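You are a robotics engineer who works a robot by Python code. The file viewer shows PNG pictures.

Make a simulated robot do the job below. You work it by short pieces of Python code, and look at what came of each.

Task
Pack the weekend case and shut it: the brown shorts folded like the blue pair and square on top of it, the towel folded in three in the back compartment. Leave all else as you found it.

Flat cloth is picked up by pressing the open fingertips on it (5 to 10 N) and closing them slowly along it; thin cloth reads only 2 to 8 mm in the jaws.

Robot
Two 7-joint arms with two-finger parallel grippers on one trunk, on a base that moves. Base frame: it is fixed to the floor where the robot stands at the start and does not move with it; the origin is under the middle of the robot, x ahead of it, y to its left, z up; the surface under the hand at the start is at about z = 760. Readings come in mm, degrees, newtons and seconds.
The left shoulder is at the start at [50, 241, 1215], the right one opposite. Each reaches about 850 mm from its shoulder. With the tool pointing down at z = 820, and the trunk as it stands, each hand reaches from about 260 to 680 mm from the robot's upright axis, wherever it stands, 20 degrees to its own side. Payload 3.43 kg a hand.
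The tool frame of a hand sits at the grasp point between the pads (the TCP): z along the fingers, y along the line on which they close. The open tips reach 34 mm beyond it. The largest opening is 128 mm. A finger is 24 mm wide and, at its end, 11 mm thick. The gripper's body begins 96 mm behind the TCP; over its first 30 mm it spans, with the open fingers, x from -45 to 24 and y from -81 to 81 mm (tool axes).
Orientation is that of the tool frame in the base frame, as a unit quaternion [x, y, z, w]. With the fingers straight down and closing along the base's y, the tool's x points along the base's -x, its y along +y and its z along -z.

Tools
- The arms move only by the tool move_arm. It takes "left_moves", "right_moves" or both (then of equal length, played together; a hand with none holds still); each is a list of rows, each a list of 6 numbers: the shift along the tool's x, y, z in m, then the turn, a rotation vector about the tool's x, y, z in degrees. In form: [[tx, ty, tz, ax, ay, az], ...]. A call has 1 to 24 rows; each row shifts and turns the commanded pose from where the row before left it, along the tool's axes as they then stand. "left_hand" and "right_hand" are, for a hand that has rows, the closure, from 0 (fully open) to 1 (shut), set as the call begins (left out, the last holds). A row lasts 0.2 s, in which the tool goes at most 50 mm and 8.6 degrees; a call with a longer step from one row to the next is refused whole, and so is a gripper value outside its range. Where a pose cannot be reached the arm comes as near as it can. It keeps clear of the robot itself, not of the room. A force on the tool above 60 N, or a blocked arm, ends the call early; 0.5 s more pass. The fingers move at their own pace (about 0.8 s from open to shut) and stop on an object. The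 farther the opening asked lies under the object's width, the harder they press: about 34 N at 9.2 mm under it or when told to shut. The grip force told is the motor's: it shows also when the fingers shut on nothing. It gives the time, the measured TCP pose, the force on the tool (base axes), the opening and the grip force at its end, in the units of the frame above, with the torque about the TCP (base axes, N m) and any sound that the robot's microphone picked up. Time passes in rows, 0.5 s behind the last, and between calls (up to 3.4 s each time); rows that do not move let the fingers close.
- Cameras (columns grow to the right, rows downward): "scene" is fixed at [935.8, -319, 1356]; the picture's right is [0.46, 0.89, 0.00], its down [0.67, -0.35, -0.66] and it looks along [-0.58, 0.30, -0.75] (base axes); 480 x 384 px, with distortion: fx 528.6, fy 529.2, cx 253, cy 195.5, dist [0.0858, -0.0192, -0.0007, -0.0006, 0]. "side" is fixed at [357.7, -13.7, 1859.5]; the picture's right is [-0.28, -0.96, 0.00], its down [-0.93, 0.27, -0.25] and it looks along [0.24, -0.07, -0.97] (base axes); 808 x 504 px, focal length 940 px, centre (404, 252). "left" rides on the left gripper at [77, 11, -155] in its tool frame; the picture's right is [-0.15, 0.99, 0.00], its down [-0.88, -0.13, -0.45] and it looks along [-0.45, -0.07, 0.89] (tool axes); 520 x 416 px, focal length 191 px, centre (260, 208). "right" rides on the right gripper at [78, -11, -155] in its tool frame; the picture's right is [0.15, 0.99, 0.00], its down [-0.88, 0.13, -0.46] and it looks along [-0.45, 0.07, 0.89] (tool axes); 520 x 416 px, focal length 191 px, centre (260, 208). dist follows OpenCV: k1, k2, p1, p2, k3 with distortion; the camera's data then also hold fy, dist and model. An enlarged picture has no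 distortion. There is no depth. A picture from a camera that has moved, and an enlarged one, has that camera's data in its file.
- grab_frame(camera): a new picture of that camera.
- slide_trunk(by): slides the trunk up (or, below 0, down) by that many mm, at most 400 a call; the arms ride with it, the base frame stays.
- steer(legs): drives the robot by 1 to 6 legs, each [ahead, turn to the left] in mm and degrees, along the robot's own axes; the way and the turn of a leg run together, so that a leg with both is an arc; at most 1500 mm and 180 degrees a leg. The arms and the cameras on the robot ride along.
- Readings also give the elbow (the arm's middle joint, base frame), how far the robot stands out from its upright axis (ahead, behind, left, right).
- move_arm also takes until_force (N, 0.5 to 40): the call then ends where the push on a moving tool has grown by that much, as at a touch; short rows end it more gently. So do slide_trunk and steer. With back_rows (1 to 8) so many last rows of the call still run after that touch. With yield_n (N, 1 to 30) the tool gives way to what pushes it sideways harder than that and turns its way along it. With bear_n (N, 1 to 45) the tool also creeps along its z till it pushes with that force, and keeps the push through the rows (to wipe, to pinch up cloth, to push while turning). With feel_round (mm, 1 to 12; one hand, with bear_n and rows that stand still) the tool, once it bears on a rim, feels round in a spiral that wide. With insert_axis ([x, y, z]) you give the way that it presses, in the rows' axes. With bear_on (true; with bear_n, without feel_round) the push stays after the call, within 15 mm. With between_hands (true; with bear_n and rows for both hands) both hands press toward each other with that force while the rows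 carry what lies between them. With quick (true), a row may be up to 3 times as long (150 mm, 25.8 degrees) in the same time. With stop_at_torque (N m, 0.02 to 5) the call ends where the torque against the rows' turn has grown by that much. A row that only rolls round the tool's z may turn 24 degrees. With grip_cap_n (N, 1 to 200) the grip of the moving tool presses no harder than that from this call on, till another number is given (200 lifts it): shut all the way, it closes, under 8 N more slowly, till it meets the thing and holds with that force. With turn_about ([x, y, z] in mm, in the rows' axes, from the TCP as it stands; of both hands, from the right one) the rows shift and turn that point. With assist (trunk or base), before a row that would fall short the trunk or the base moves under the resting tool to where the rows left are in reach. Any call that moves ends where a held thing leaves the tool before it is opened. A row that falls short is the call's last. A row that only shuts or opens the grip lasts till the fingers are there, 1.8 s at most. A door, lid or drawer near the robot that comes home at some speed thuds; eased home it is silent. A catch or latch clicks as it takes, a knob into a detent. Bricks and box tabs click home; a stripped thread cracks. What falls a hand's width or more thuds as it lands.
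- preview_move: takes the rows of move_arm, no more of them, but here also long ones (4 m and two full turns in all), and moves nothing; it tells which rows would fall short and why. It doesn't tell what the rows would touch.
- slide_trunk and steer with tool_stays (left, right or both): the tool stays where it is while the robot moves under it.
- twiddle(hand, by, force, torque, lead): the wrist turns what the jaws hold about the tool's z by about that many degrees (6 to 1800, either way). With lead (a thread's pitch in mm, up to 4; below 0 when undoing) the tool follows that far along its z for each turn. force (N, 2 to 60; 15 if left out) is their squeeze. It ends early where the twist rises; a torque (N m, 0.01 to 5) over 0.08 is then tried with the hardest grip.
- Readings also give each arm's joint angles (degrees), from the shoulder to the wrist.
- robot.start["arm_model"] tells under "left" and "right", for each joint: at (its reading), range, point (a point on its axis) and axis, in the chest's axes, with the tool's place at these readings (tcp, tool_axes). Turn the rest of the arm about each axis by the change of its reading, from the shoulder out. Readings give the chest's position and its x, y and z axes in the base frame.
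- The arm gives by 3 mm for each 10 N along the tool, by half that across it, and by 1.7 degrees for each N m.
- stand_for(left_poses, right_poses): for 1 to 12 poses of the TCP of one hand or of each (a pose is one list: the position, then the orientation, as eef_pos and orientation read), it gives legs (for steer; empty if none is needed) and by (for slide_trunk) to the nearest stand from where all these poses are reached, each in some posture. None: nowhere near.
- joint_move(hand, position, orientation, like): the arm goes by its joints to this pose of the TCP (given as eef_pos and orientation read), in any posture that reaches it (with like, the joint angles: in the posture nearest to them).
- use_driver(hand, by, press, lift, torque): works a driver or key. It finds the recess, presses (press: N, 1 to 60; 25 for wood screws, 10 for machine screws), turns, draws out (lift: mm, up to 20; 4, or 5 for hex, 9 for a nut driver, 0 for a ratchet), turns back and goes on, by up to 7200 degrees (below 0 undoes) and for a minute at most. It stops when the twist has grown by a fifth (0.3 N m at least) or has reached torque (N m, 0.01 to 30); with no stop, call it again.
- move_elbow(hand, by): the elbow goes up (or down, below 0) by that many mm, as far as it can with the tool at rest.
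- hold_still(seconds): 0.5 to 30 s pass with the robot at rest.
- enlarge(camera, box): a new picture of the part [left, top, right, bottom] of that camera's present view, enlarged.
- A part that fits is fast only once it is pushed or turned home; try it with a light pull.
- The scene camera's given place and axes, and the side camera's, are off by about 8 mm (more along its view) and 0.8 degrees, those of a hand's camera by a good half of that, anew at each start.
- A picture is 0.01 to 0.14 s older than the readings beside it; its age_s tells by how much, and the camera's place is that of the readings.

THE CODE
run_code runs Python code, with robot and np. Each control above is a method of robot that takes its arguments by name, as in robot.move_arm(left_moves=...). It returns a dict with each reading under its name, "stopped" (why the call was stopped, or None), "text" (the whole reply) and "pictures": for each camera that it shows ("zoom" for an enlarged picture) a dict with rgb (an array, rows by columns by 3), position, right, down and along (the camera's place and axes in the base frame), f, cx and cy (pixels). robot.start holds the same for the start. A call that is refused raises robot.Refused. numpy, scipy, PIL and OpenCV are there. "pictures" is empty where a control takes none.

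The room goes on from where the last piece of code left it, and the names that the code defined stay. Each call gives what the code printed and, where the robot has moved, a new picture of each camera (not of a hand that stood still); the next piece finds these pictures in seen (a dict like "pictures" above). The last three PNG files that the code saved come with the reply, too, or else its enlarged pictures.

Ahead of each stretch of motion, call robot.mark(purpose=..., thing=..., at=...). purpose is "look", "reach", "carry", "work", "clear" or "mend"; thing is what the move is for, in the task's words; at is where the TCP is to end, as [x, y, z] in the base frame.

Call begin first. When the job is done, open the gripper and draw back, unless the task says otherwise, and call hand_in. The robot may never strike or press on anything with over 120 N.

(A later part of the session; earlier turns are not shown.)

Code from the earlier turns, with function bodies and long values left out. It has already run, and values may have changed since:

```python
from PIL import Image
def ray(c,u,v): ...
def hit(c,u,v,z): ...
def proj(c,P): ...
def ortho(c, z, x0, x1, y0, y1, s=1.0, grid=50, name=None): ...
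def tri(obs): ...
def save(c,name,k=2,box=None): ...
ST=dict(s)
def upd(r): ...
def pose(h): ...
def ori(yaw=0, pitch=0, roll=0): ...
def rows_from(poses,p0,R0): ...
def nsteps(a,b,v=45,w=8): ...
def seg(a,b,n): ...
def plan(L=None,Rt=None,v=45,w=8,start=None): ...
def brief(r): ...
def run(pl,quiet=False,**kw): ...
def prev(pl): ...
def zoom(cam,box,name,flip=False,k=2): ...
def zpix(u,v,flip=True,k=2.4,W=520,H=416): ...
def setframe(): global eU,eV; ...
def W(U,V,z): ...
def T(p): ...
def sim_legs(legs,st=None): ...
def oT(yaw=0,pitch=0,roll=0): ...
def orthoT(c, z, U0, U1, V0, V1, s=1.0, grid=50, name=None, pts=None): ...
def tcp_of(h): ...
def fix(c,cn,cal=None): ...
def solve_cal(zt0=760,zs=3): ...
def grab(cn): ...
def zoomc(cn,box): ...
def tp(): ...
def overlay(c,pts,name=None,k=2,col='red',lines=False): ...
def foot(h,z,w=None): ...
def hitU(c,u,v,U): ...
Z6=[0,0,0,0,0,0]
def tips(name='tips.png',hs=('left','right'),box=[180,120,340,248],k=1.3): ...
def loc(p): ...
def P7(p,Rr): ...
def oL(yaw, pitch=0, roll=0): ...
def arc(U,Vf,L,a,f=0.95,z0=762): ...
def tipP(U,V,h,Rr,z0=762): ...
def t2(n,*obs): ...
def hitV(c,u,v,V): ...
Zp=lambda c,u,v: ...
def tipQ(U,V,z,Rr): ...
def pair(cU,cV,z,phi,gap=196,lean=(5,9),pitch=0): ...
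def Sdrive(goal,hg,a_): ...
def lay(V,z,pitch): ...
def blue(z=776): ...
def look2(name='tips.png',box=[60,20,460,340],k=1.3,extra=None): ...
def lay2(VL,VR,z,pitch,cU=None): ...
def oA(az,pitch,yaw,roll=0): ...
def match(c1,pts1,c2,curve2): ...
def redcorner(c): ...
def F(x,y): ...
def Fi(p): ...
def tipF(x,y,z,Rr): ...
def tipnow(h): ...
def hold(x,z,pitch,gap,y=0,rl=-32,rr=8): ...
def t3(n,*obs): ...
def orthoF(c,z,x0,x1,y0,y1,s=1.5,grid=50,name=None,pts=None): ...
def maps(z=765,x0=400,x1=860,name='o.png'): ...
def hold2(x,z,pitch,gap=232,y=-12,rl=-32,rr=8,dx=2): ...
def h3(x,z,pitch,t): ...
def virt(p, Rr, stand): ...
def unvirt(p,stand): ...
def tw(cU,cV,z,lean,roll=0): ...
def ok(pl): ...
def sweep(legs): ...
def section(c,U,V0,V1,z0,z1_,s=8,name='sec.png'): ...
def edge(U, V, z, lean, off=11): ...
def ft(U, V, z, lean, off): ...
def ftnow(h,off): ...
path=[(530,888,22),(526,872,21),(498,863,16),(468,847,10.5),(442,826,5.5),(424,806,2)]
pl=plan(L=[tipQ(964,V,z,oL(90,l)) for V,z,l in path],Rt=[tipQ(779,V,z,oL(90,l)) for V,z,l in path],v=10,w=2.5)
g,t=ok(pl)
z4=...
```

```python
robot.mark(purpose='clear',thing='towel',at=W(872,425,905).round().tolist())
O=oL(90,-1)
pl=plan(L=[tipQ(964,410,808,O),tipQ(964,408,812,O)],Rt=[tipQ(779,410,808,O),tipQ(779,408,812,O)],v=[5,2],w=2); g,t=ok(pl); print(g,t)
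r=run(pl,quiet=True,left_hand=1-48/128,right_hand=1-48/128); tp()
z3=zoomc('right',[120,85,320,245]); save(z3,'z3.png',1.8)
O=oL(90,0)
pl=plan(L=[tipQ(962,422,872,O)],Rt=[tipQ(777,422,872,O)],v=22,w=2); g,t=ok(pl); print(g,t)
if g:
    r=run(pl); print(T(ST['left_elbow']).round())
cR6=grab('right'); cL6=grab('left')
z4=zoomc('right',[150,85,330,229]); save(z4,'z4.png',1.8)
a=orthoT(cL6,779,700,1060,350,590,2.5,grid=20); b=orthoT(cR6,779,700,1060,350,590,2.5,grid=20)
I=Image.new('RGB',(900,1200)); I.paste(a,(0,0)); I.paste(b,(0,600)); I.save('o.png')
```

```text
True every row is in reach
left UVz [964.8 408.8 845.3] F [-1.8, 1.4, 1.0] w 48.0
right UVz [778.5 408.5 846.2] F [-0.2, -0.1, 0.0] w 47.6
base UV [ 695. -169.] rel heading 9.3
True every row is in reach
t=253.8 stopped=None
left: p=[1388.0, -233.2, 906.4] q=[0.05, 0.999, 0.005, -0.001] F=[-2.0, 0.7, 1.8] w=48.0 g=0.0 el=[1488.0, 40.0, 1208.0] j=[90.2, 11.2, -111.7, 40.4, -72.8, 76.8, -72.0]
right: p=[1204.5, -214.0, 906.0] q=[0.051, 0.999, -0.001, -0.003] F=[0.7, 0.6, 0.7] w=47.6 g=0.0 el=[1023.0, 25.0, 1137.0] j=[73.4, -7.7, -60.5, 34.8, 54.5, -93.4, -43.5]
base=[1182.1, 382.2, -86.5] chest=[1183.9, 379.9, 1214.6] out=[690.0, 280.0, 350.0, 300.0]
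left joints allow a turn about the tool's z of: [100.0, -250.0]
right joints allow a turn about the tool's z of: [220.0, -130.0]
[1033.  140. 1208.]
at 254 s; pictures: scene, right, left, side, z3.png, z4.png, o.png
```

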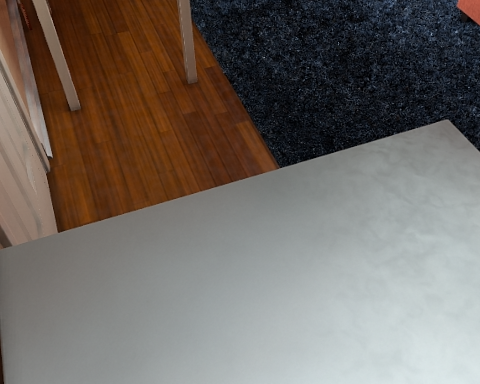

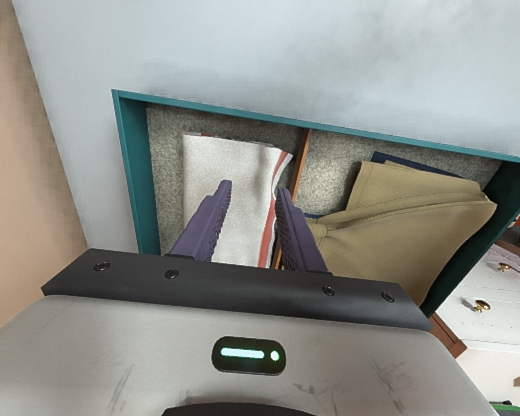

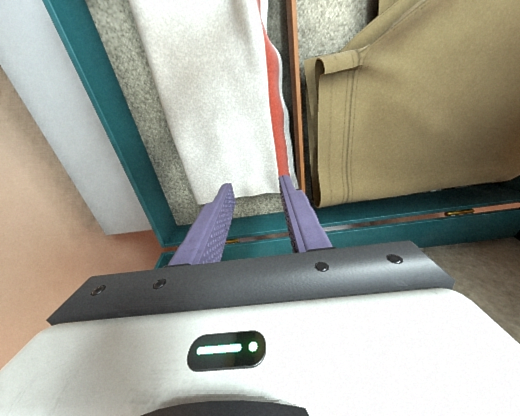

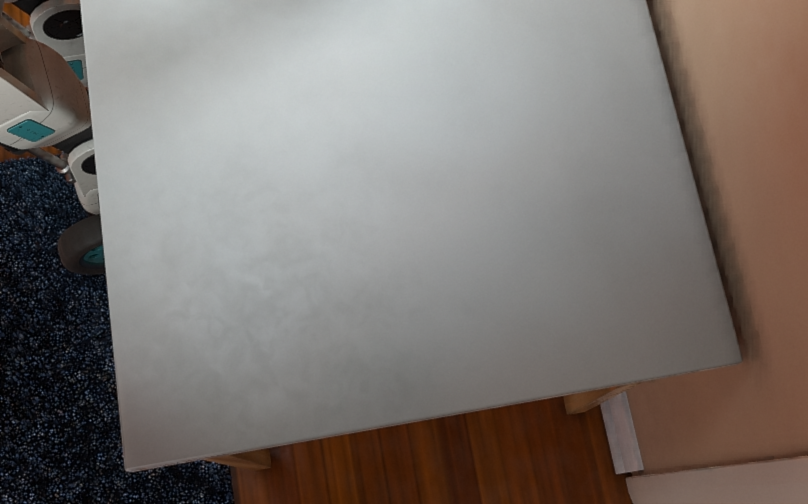

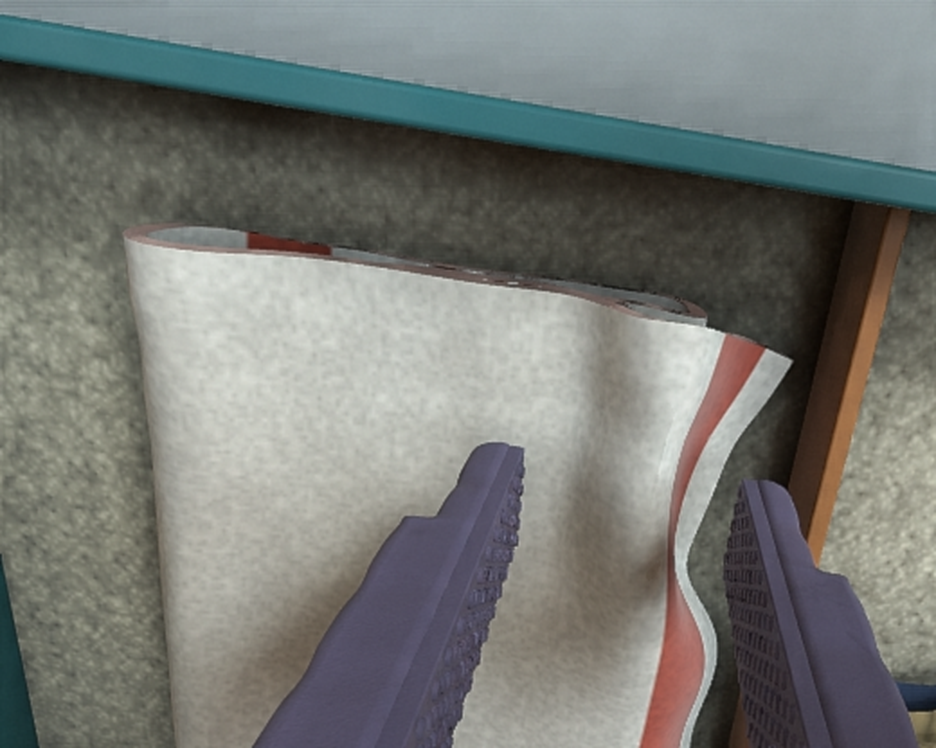

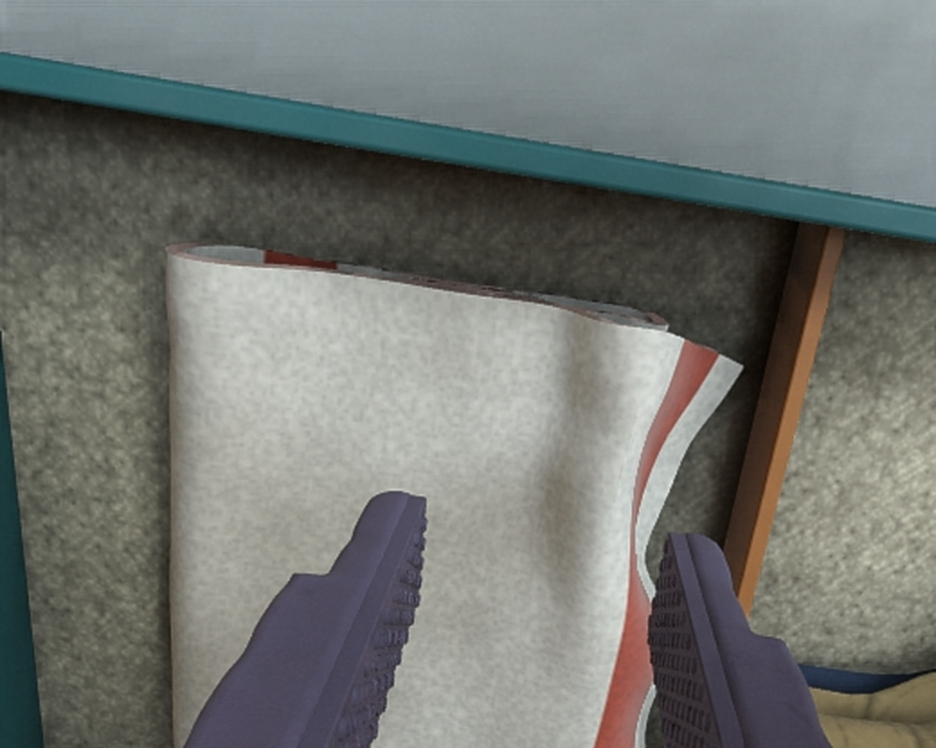

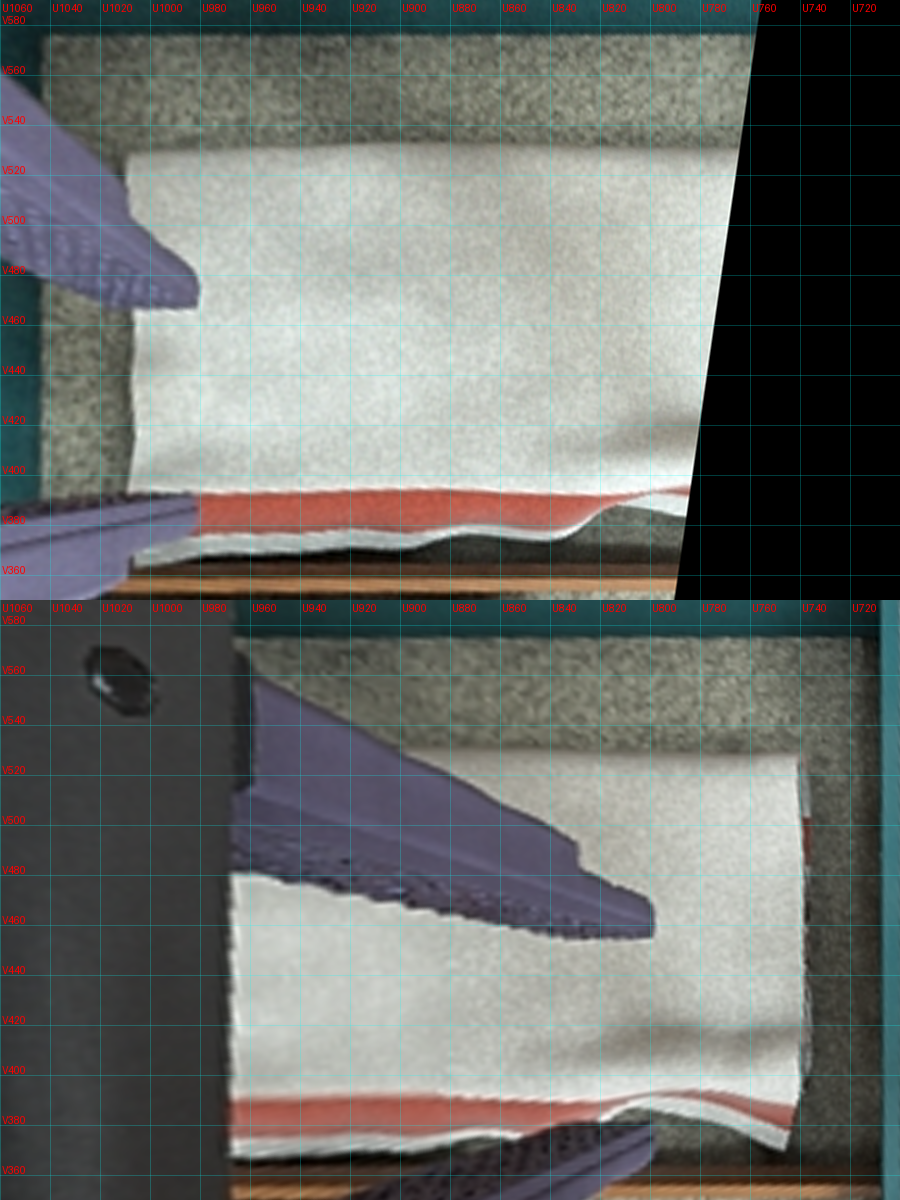

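```python
robot.mark(purpose='mend',thing='towel',at=W(872,482,813).round().tolist())
L=[tipQ(964,480,830,oL(90,14)),edge(964,480,795,18),edge(964,480,778,18)]
Rt=[tipQ(779,480,830,oL(90,14)),edge(779,480,795,18),edge(779,480,778,18)]
pl=plan(L=L,Rt=Rt,v=[20,16,8],w=4); g,t=ok(pl); print(g,t)
print(ok(plan(L=[edge(964,510,774,26)],Rt=[edge(779,510,774,26)]))[0], ok(plan(L=[edge(964,535,774,33)],Rt=[edge(779,535,774,33)]))[0])
if g:
    r=run(pl,quiet=True,left_hand=1,right_hand=1); tp()
    r=upd(robot.move_arm(left_moves=[Z6]*5,right_moves=[Z6]*5,bear_n=8)); brief(r)
    print(ftnow('left',-11).round(1),ftnow('right',-11).round(1),T(ST['left_elbow']).round())
    z4=zoomc('right',[190,100,400,268]); save(z4,'z4.png',1.8)
```

```text
True every row is in reach
True True
left UVz [964.2 479.8 814.3] F [-0.8, 0.6, 3.1] w 0.0
right UVz [779.4 479.5 814.1] F [0.0, -2.1, 2.1] w 0.0
base UV [ 695. -169.] rel heading 9.3
t=257.4 stopped=None
left: p=[1384.8, -291.3, 811.3] q=[0.049, 0.986, -0.156, -0.005] F=[-0.5, 0.4, 6.1] w=0.0 g=25.0 el=[1476.0, 45.0, 1150.0] j=[79.2, 9.0, -114.3, 35.3, -81.4, 49.4, -70.1]
right: p=[1201.0, -273.4, 810.4] q=[0.051, 0.986, -0.156, -0.005] F=[-1.2, -0.6, 5.2] w=0.0 g=24.4 el=[1050.0, 44.0, 1107.0] j=[67.0, -12.9, -67.4, 20.5, 43.9, -65.0, -44.2]
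base=[1182.1, 382.2, -86.5] chest=[1183.9, 381.1, 1215.8] out=[720.0, 280.0, 340.0, 300.0]
left joints allow a turn about the tool's z of: [100.0, -240.0]
right joints allow a turn about the tool's z of: [220.0, -130.0]
[964.5 480.3 775.6] [779.8 481.1 774.7] [1021.  137. 1150.]
at 257 s; pictures: scene, right, left, side, z4.png
```

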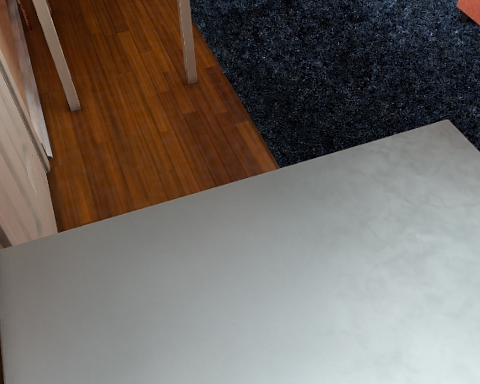

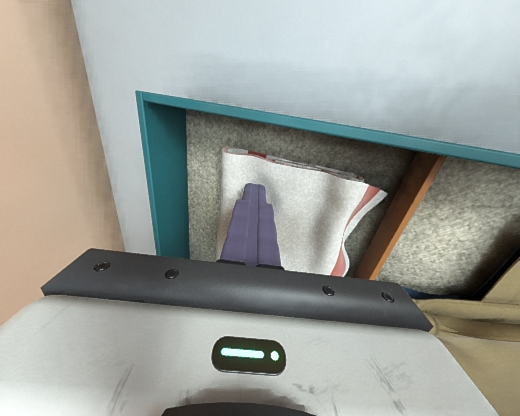

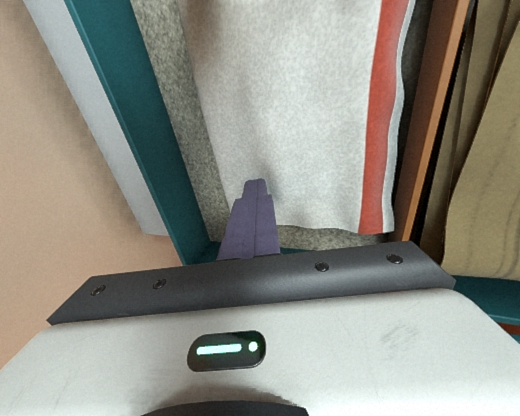

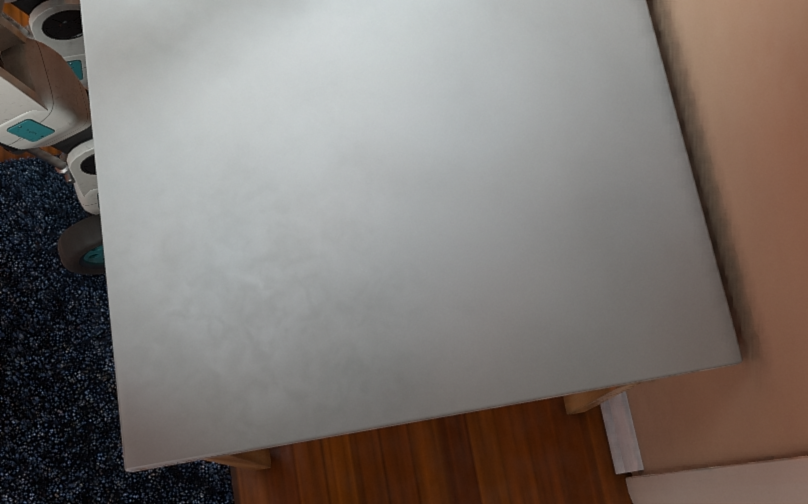

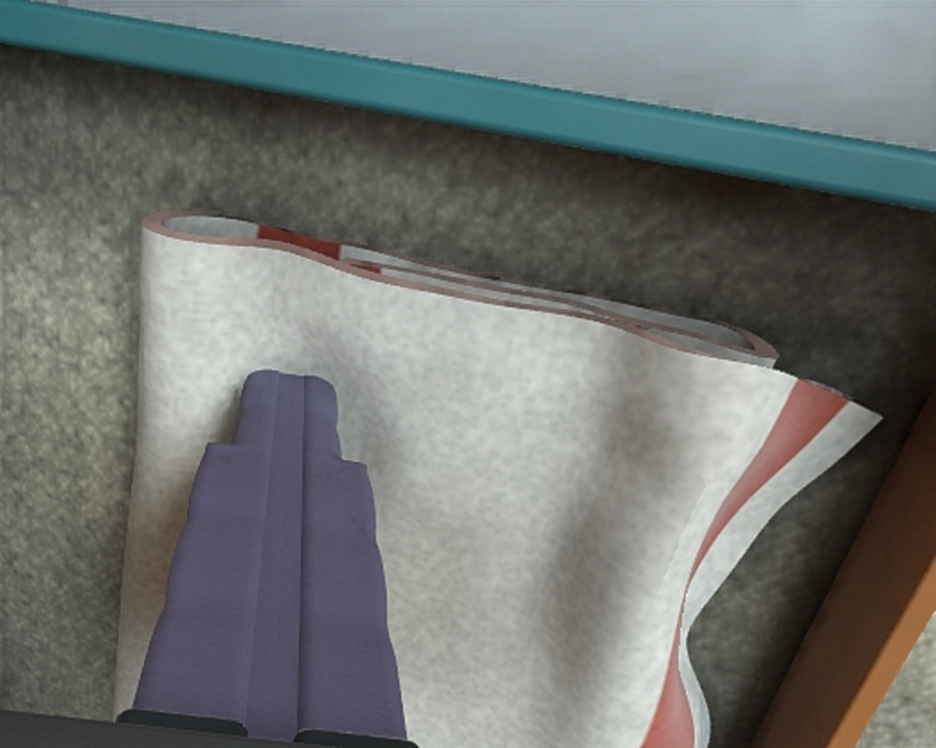

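```python
z5=zoomc('right',[220,122,307,192]); save(z5,'z5.png',2)
z6=zoomc('right',[300,140,395,216]); save(z6,'z6.png',2)
for n,(u,v),z in [('far fold',(143,222),776),('stripe a',(260,226),770),('stripe b',(341,246),770),('inner stripe a',(348,264),775),('inner stripe b',(381,270),775),('near fold',(777,357),776),('flap edge',(882,418),770)]:
    print(n,T(hit(z4,u/1.8,v/1.8,z)).round())
```

```text
far fold [742. 532. 776.]
stripe a [738. 506. 770.]
stripe b [739. 486. 770.]
inner stripe a [741. 482. 775.]
inner stripe b [741. 475. 775.]
near fold [740. 392. 776.]
flap edge [749. 368. 770.]
at 257 s; pictures: z5.png, z6.png
```

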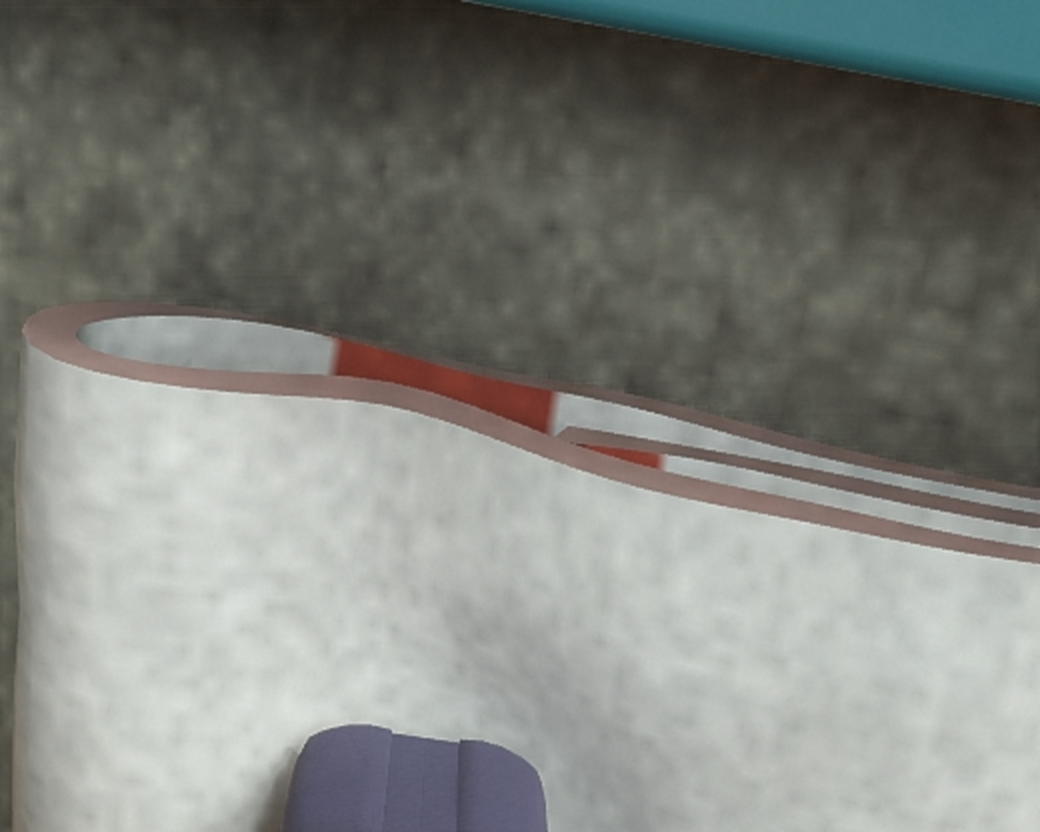

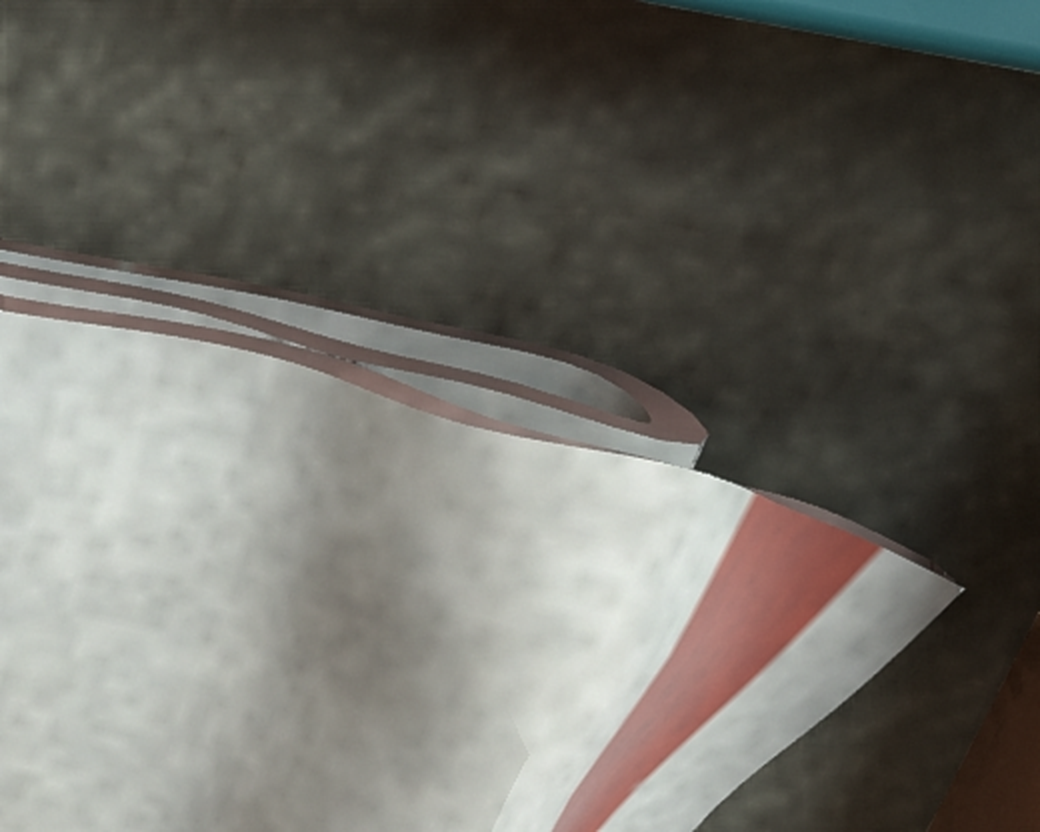

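```python
robot.mark(purpose='mend',thing='towel',at=W(872,486,811).round().tolist())
L=[edge(964,474,792,17),edge(964,459,790,14),edge(964,458,776,13)]
Rt=[edge(779,474,792,17),edge(779,459,790,14),edge(779,458,776,13)]
pl=plan(L=L,Rt=Rt,v=[18,16,7],w=4); g,t=ok(pl); print(g,t)
if g:
    r=run(pl,quiet=True)
    r=upd(robot.move_arm(left_moves=[Z6]*4,right_moves=[Z6]*4,bear_n=9)); tp()
    a,b=ftnow('left',-11),ftnow('right',-11); print(a.round(1),b.round(1),T(ST['left_elbow']).round())
    pl=plan(L=[edge(964,a[1]+32,a[2]-0.7,21.5)],Rt=[edge(779,b[1]+32,b[2]-0.7,21.5)],v=4,w=2); g,t=ok(pl); print(g,t)
    if g:
        r=run(pl,bear_n=10)
        print(ftnow('left',-11).round(1),ftnow('right',-11).round(1),T(ST['left_elbow']).round())
    z4=zoomc('right',[190,100,400,268]); save(z4,'z4.png',1.8); save(grab('left'),'l.png',1.8)
```

```text
True every row is in reach
left UVz [964.2 462.2 811. ] F [0.6, 2.0, 6.8] w 0.0
right UVz [778.9 462.1 810.2] F [-2.1, -0.8, 8.2] w 0.0
base UV [ 695. -169.] rel heading 9.3
[964.3 459.5 775.4] [778.9 459.1 774.6] [1024.  136. 1152.]
True every row is in reach
t=261.7 stopped=None
left: p=[1383.5, -299.2, 808.7] q=[0.05, 0.982, -0.181, -0.011] F=[0.9, 2.9, 5.3] w=0.0 g=25.6 el=[1479.0, 46.0, 1147.0] j=[78.6, 9.5, -114.0, 35.8, -82.8, 46.0, -69.4]
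right: p=[1201.6, -278.2, 810.5] q=[0.05, 0.982, -0.181, -0.008] F=[0.6, 4.1, 7.1] w=0.0 g=24.3 el=[1042.0, 44.0, 1099.0] j=[65.7, -11.3, -68.4, 25.0, 40.5, -64.5, -40.7]
base=[1182.1, 382.2, -86.5] chest=[1183.7, 381.3, 1215.7] out=[720.0, 280.0, 340.0, 300.0]
left joints allow a turn about the tool's z of: [100.0, -240.0]
right joints allow a turn about the tool's z of: [220.0, -130.0]
[963.7 490.2 773. ] [780.8 487.6 774.8] [1024.  135. 1147.]
at 262 s; pictures: scene, right, left, side, z4.png, l.png
```

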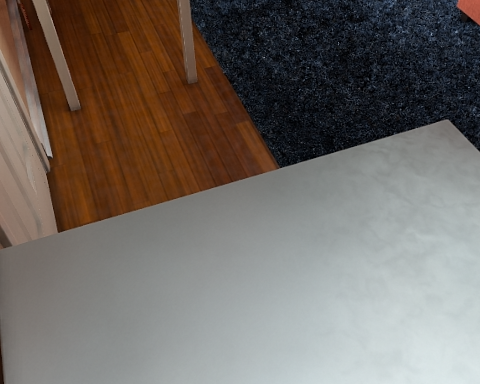

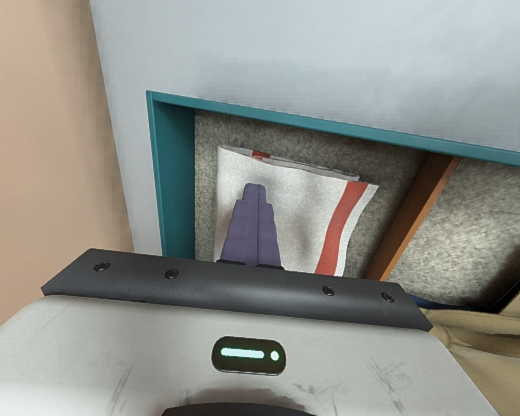

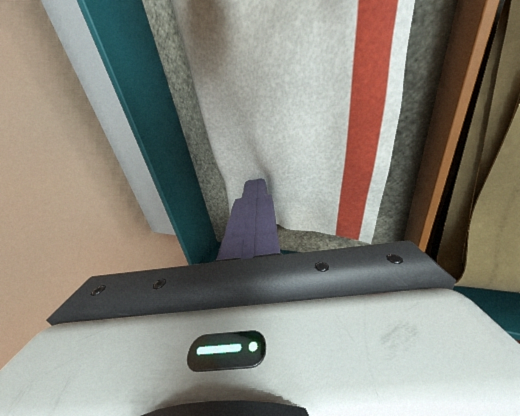

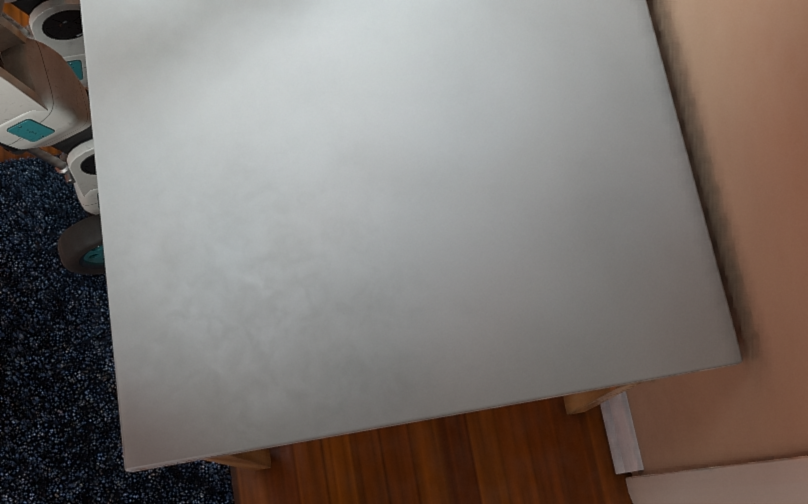

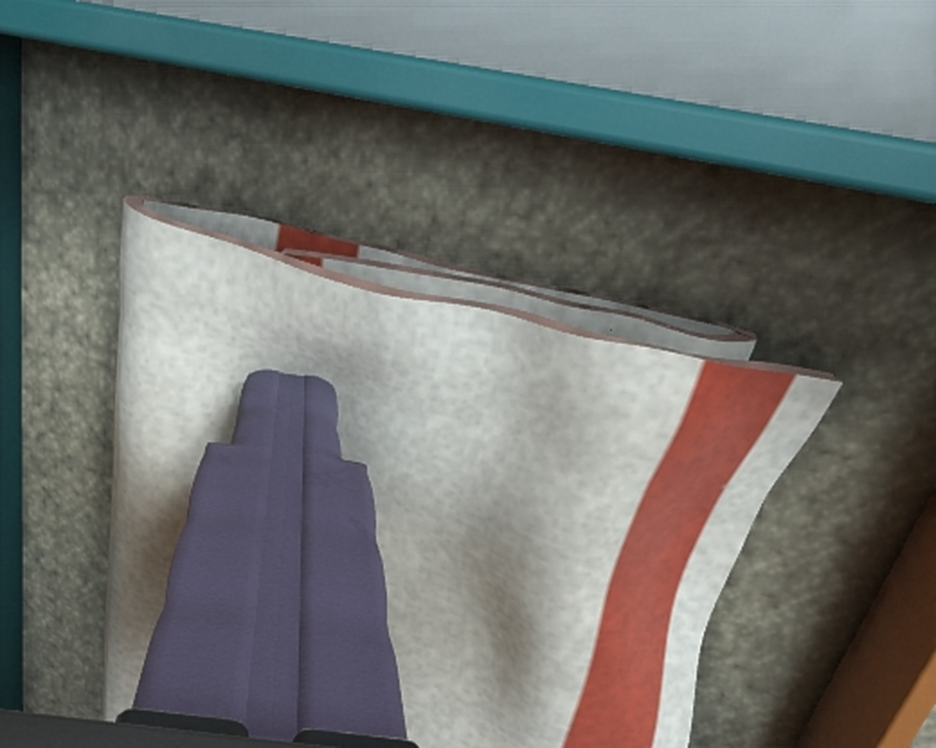

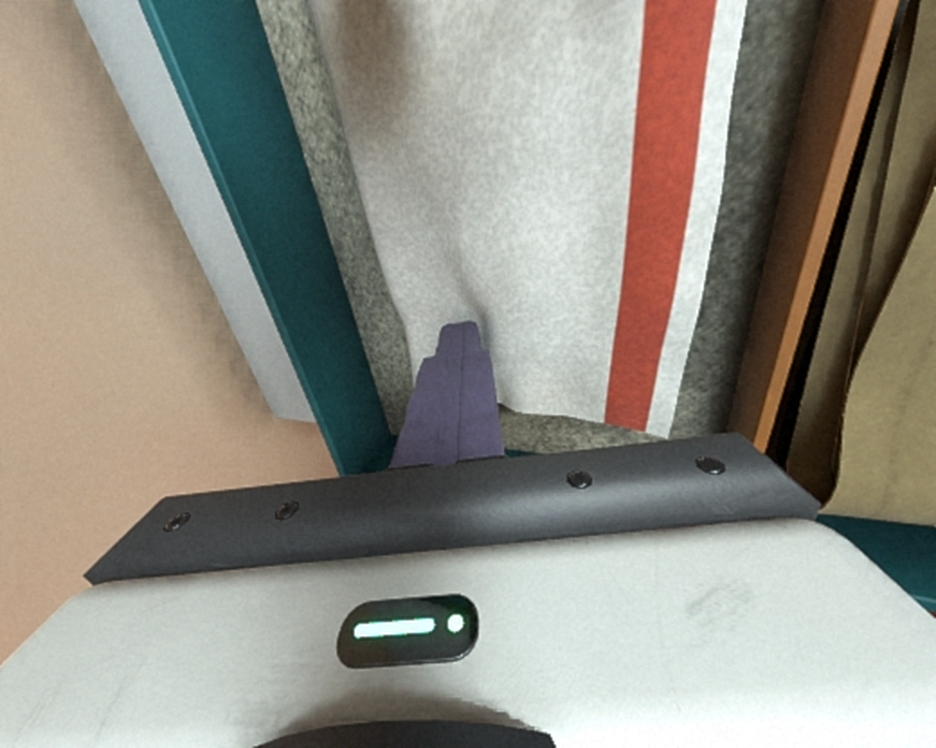

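```python
for n,(u,v),z in [('far fold',(124,203),778),('stripe a',(278,224),770),('stripe b',(359,245),770),('inner edge',(283,252),774),('near fold',(754,340),776),('flap edge',(841,381),770)]:
    print(n,T(hit(z4,u/1.8,v/1.8,z)).round())
cR6=grab('right'); cL6=grab('left')
a=orthoT(cL6,777,700,1060,350,590,2.5,grid=20); b=orthoT(cR6,777,700,1060,350,590,2.5,grid=20)
I=Image.new('RGB',(900,1200)); I.paste(a,(0,0)); I.paste(b,(0,600)); I.save('o.png')
```

```text
far fold [740. 545. 778.]
stripe a [738. 509. 770.]
stripe b [738. 489. 770.]
inner edge [743. 505. 774.]
near fold [738. 405. 776.]
flap edge [743. 386. 770.]
at 262 s; pictures: o.png
```

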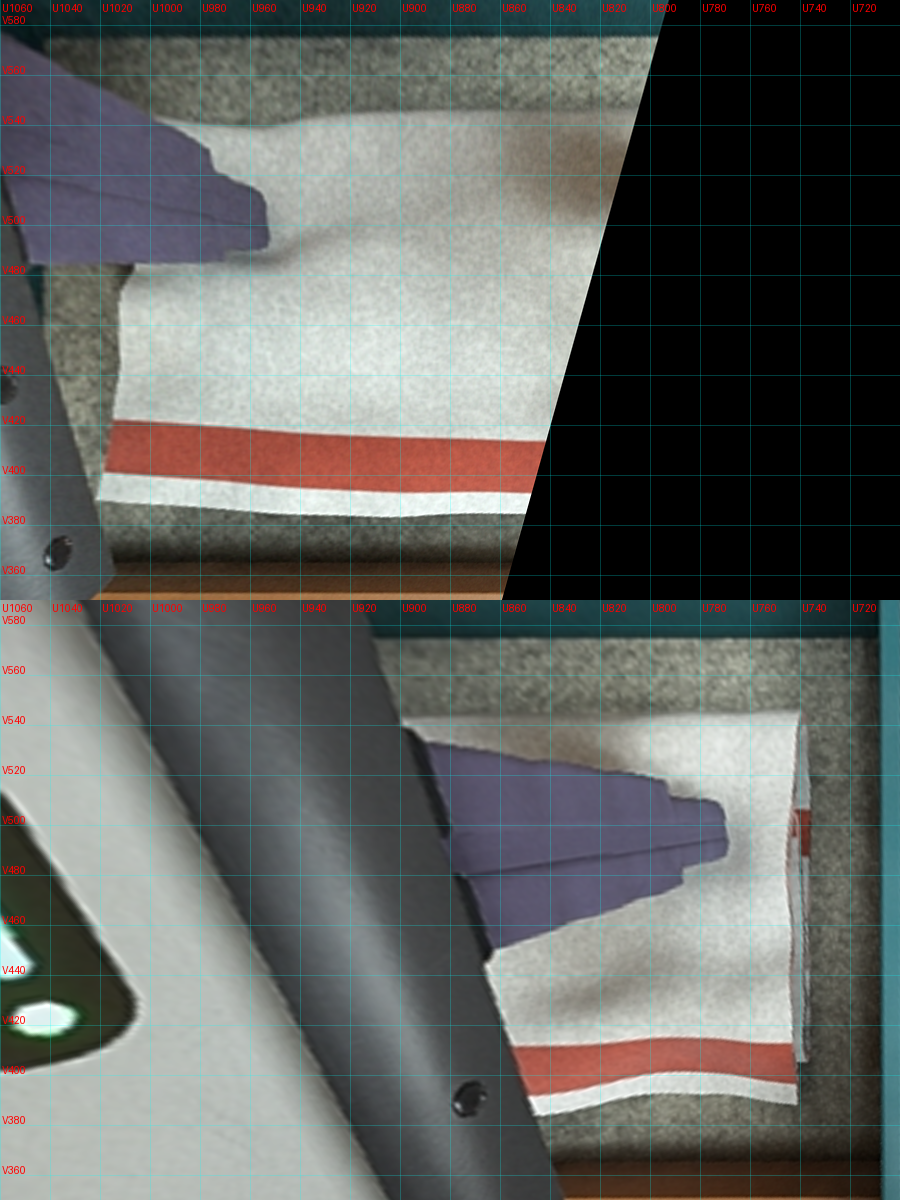

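```python
robot.mark(purpose='mend',thing='towel',at=W(872,492,811).round().tolist())
L=[edge(964,486,794,20),edge(964,459,793,14),edge(964,457,776,13)]
Rt=[edge(780,484,794,20),edge(779,464,793,15),edge(779,463,776,14.5)]
pl=plan(L=L,Rt=Rt,v=[18,18,8],w=4); g,t=ok(pl); print(g,t)
if g:
    r=run(pl,quiet=True)
    r=upd(robot.move_arm(left_moves=[Z6]*4,right_moves=[Z6]*4,bear_n=9)); tp()
    a,b=ftnow('left',-11),ftnow('right',-11); print(a.round(1),b.round(1),T(ST['left_elbow']).round())
    pl=plan(L=[edge(964,a[1]+36,a[2]-0.7,22)],Rt=[edge(779,b[1]+38,b[2]-0.7,24.5)],v=4,w=2); g,t=ok(pl); print(g,t)
    if g:
        r=run(pl,bear_n=10)
        print(ftnow('left',-11).round(1),ftnow('right',-11).round(1),T(ST['left_elbow']).round())
    z4=zoomc('right',[185,100,395,268]); save(z4,'z4.png',1.8)
    cR6=grab('right'); cL6=grab('left')
    a=orthoT(cL6,777,700,1060,350,590,2.5,grid=20); b=orthoT(cR6,777,700,1060,350,590,2.5,grid=20)
    I=Image.new('RGB',(900,1200)); I.paste(a,(0,0)); I.paste(b,(0,600)); I.save('o.png')
```

```text
True every row is in reach
left UVz [964.6 461.7 811.4] F [-0.7, 0.8, 7.3] w 0.0
right UVz [777.5 467.7 810.3] F [-0.3, 0.1, 9.7] w 0.0
base UV [ 695. -169.] rel heading 9.3
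[964.7 458.9 775.8] [777.4 466.2 774.6] [1025.  136. 1152.]
True every row is in reach
t=266.7 stopped=None
left: p=[1382.8, -300.3, 810.9] q=[0.05, 0.981, -0.185, -0.01] F=[-1.1, 6.6, 6.3] w=0.0 g=25.3 el=[1480.0, 46.0, 1147.0] j=[78.7, 9.7, -113.9, 36.4, -83.6, 45.6, -68.6]
right: p=[1200.2, -289.0, 810.2] q=[0.049, 0.977, -0.205, -0.009] F=[0.1, 4.5, 6.7] w=0.0 g=24.8 el=[1047.0, 46.0, 1100.0] j=[65.7, -12.3, -68.2, 22.4, 38.3, -61.3, -40.8]
base=[1182.1, 382.2, -86.5] chest=[1183.7, 381.8, 1215.7] out=[720.0, 280.0, 350.0, 300.0]
left joints allow a turn about the tool's z of: [100.0, -240.0]
right joints allow a turn about the tool's z of: [210.0, -130.0]
[963.2 491.6 775.2] [780.5 500.3 774.6] [1025.  135. 1147.]
at 267 s; pictures: scene, right, side, z4.png, o.png
```

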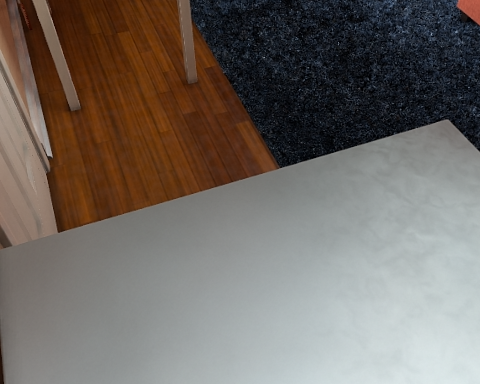

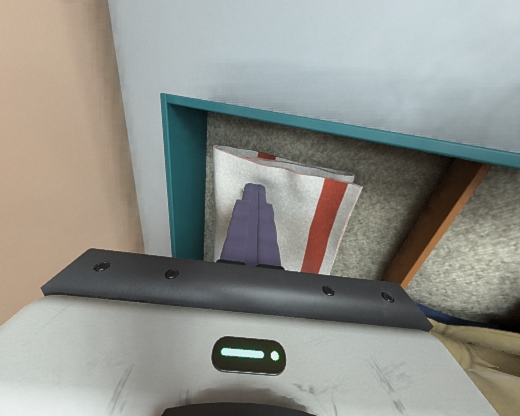

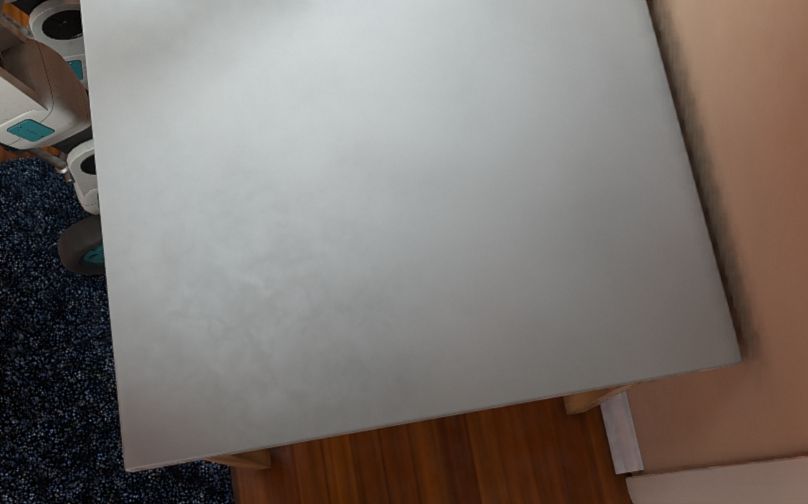

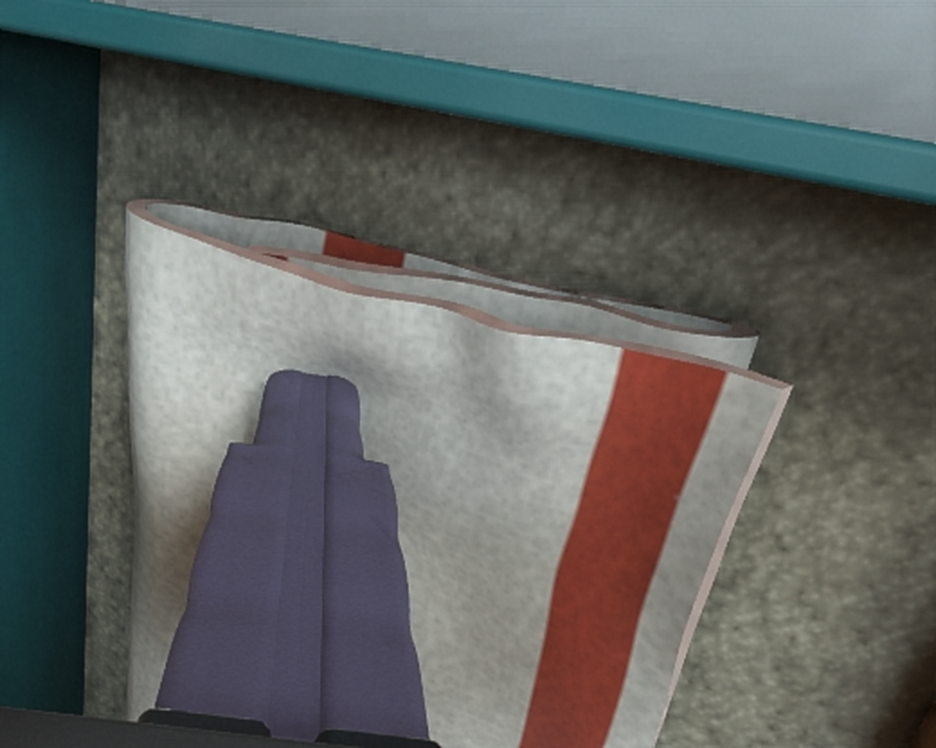

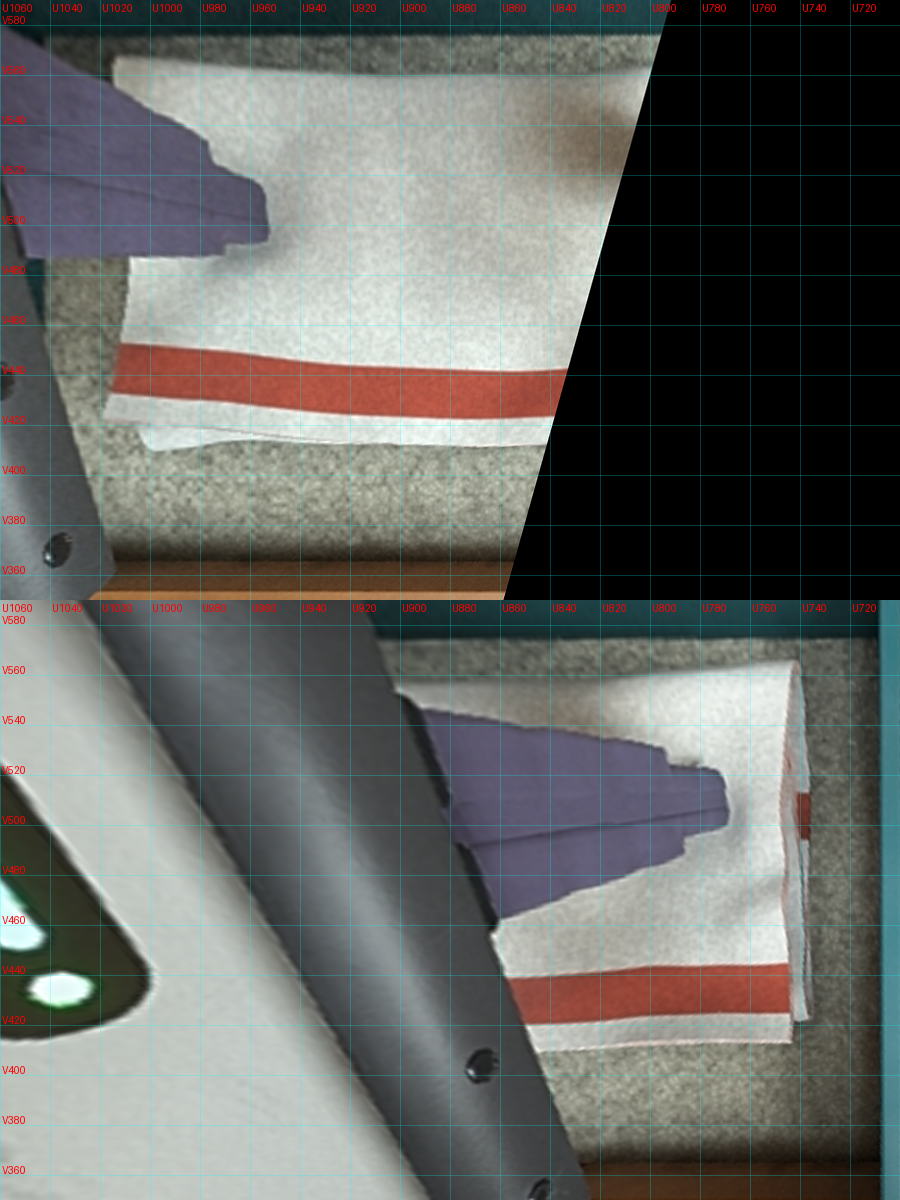

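```python
a,b=ftnow('left',-11),ftnow('right',-11)
robot.mark(purpose='mend',thing='towel',at=W(872,508,809).round().tolist())
pl=plan(L=[edge(964,a[1]+17,a[2]-0.5,26)],Rt=[edge(780,b[1]+20,b[2]-0.5,29.5)],v=4,w=2); g,t=ok(pl); print(g,t)
if g:
    r=run(pl,bear_n=10)
    print(ftnow('left',-11).round(1),ftnow('right',-11).round(1),T(ST['left_elbow']).round())
z4=zoomc('right',[185,100,395,268]); save(z4,'z4.png',1.8)
cR6=grab('right'); cL6=grab('left')
a=orthoT(cL6,777,700,1060,350,590,2.5,grid=20); b=orthoT(cR6,777,700,1060,350,590,2.5,grid=20)
I=Image.new('RGB',(900,1200)); I.paste(a,(0,0)); I.paste(b,(0,600)); I.save('o.png')
```

```text
True every row is in reach
t=268.3 stopped=None
left: p=[1381.6, -314.1, 810.9] q=[0.051, 0.972, -0.227, -0.013] F=[-1.1, 3.9, 5.5] w=0.0 g=25.4 el=[1483.0, 47.0, 1146.0] j=[78.4, 10.2, -115.1, 37.8, -86.6, 39.9, -65.5]
right: p=[1198.6, -305.3, 809.7] q=[0.047, 0.965, -0.256, -0.013] F=[2.3, 3.9, 7.5] w=0.0 g=24.2 el=[1044.0, 47.0, 1094.0] j=[64.7, -11.8, -70.7, 23.5, 33.7, -56.9, -36.3]
base=[1182.1, 382.2, -86.5] chest=[1183.7, 381.7, 1215.7] out=[730.0, 280.0, 350.0, 300.0]
left joints allow a turn about the tool's z of: [100.0, -240.0]
right joints allow a turn about the tool's z of: [210.0, -140.0]
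[963.3 508.5 775.5] [780.4 520.4 774.7] [1028.  134. 1146.]
at 268 s; pictures: scene, right, left, side, z4.png, o.png
```

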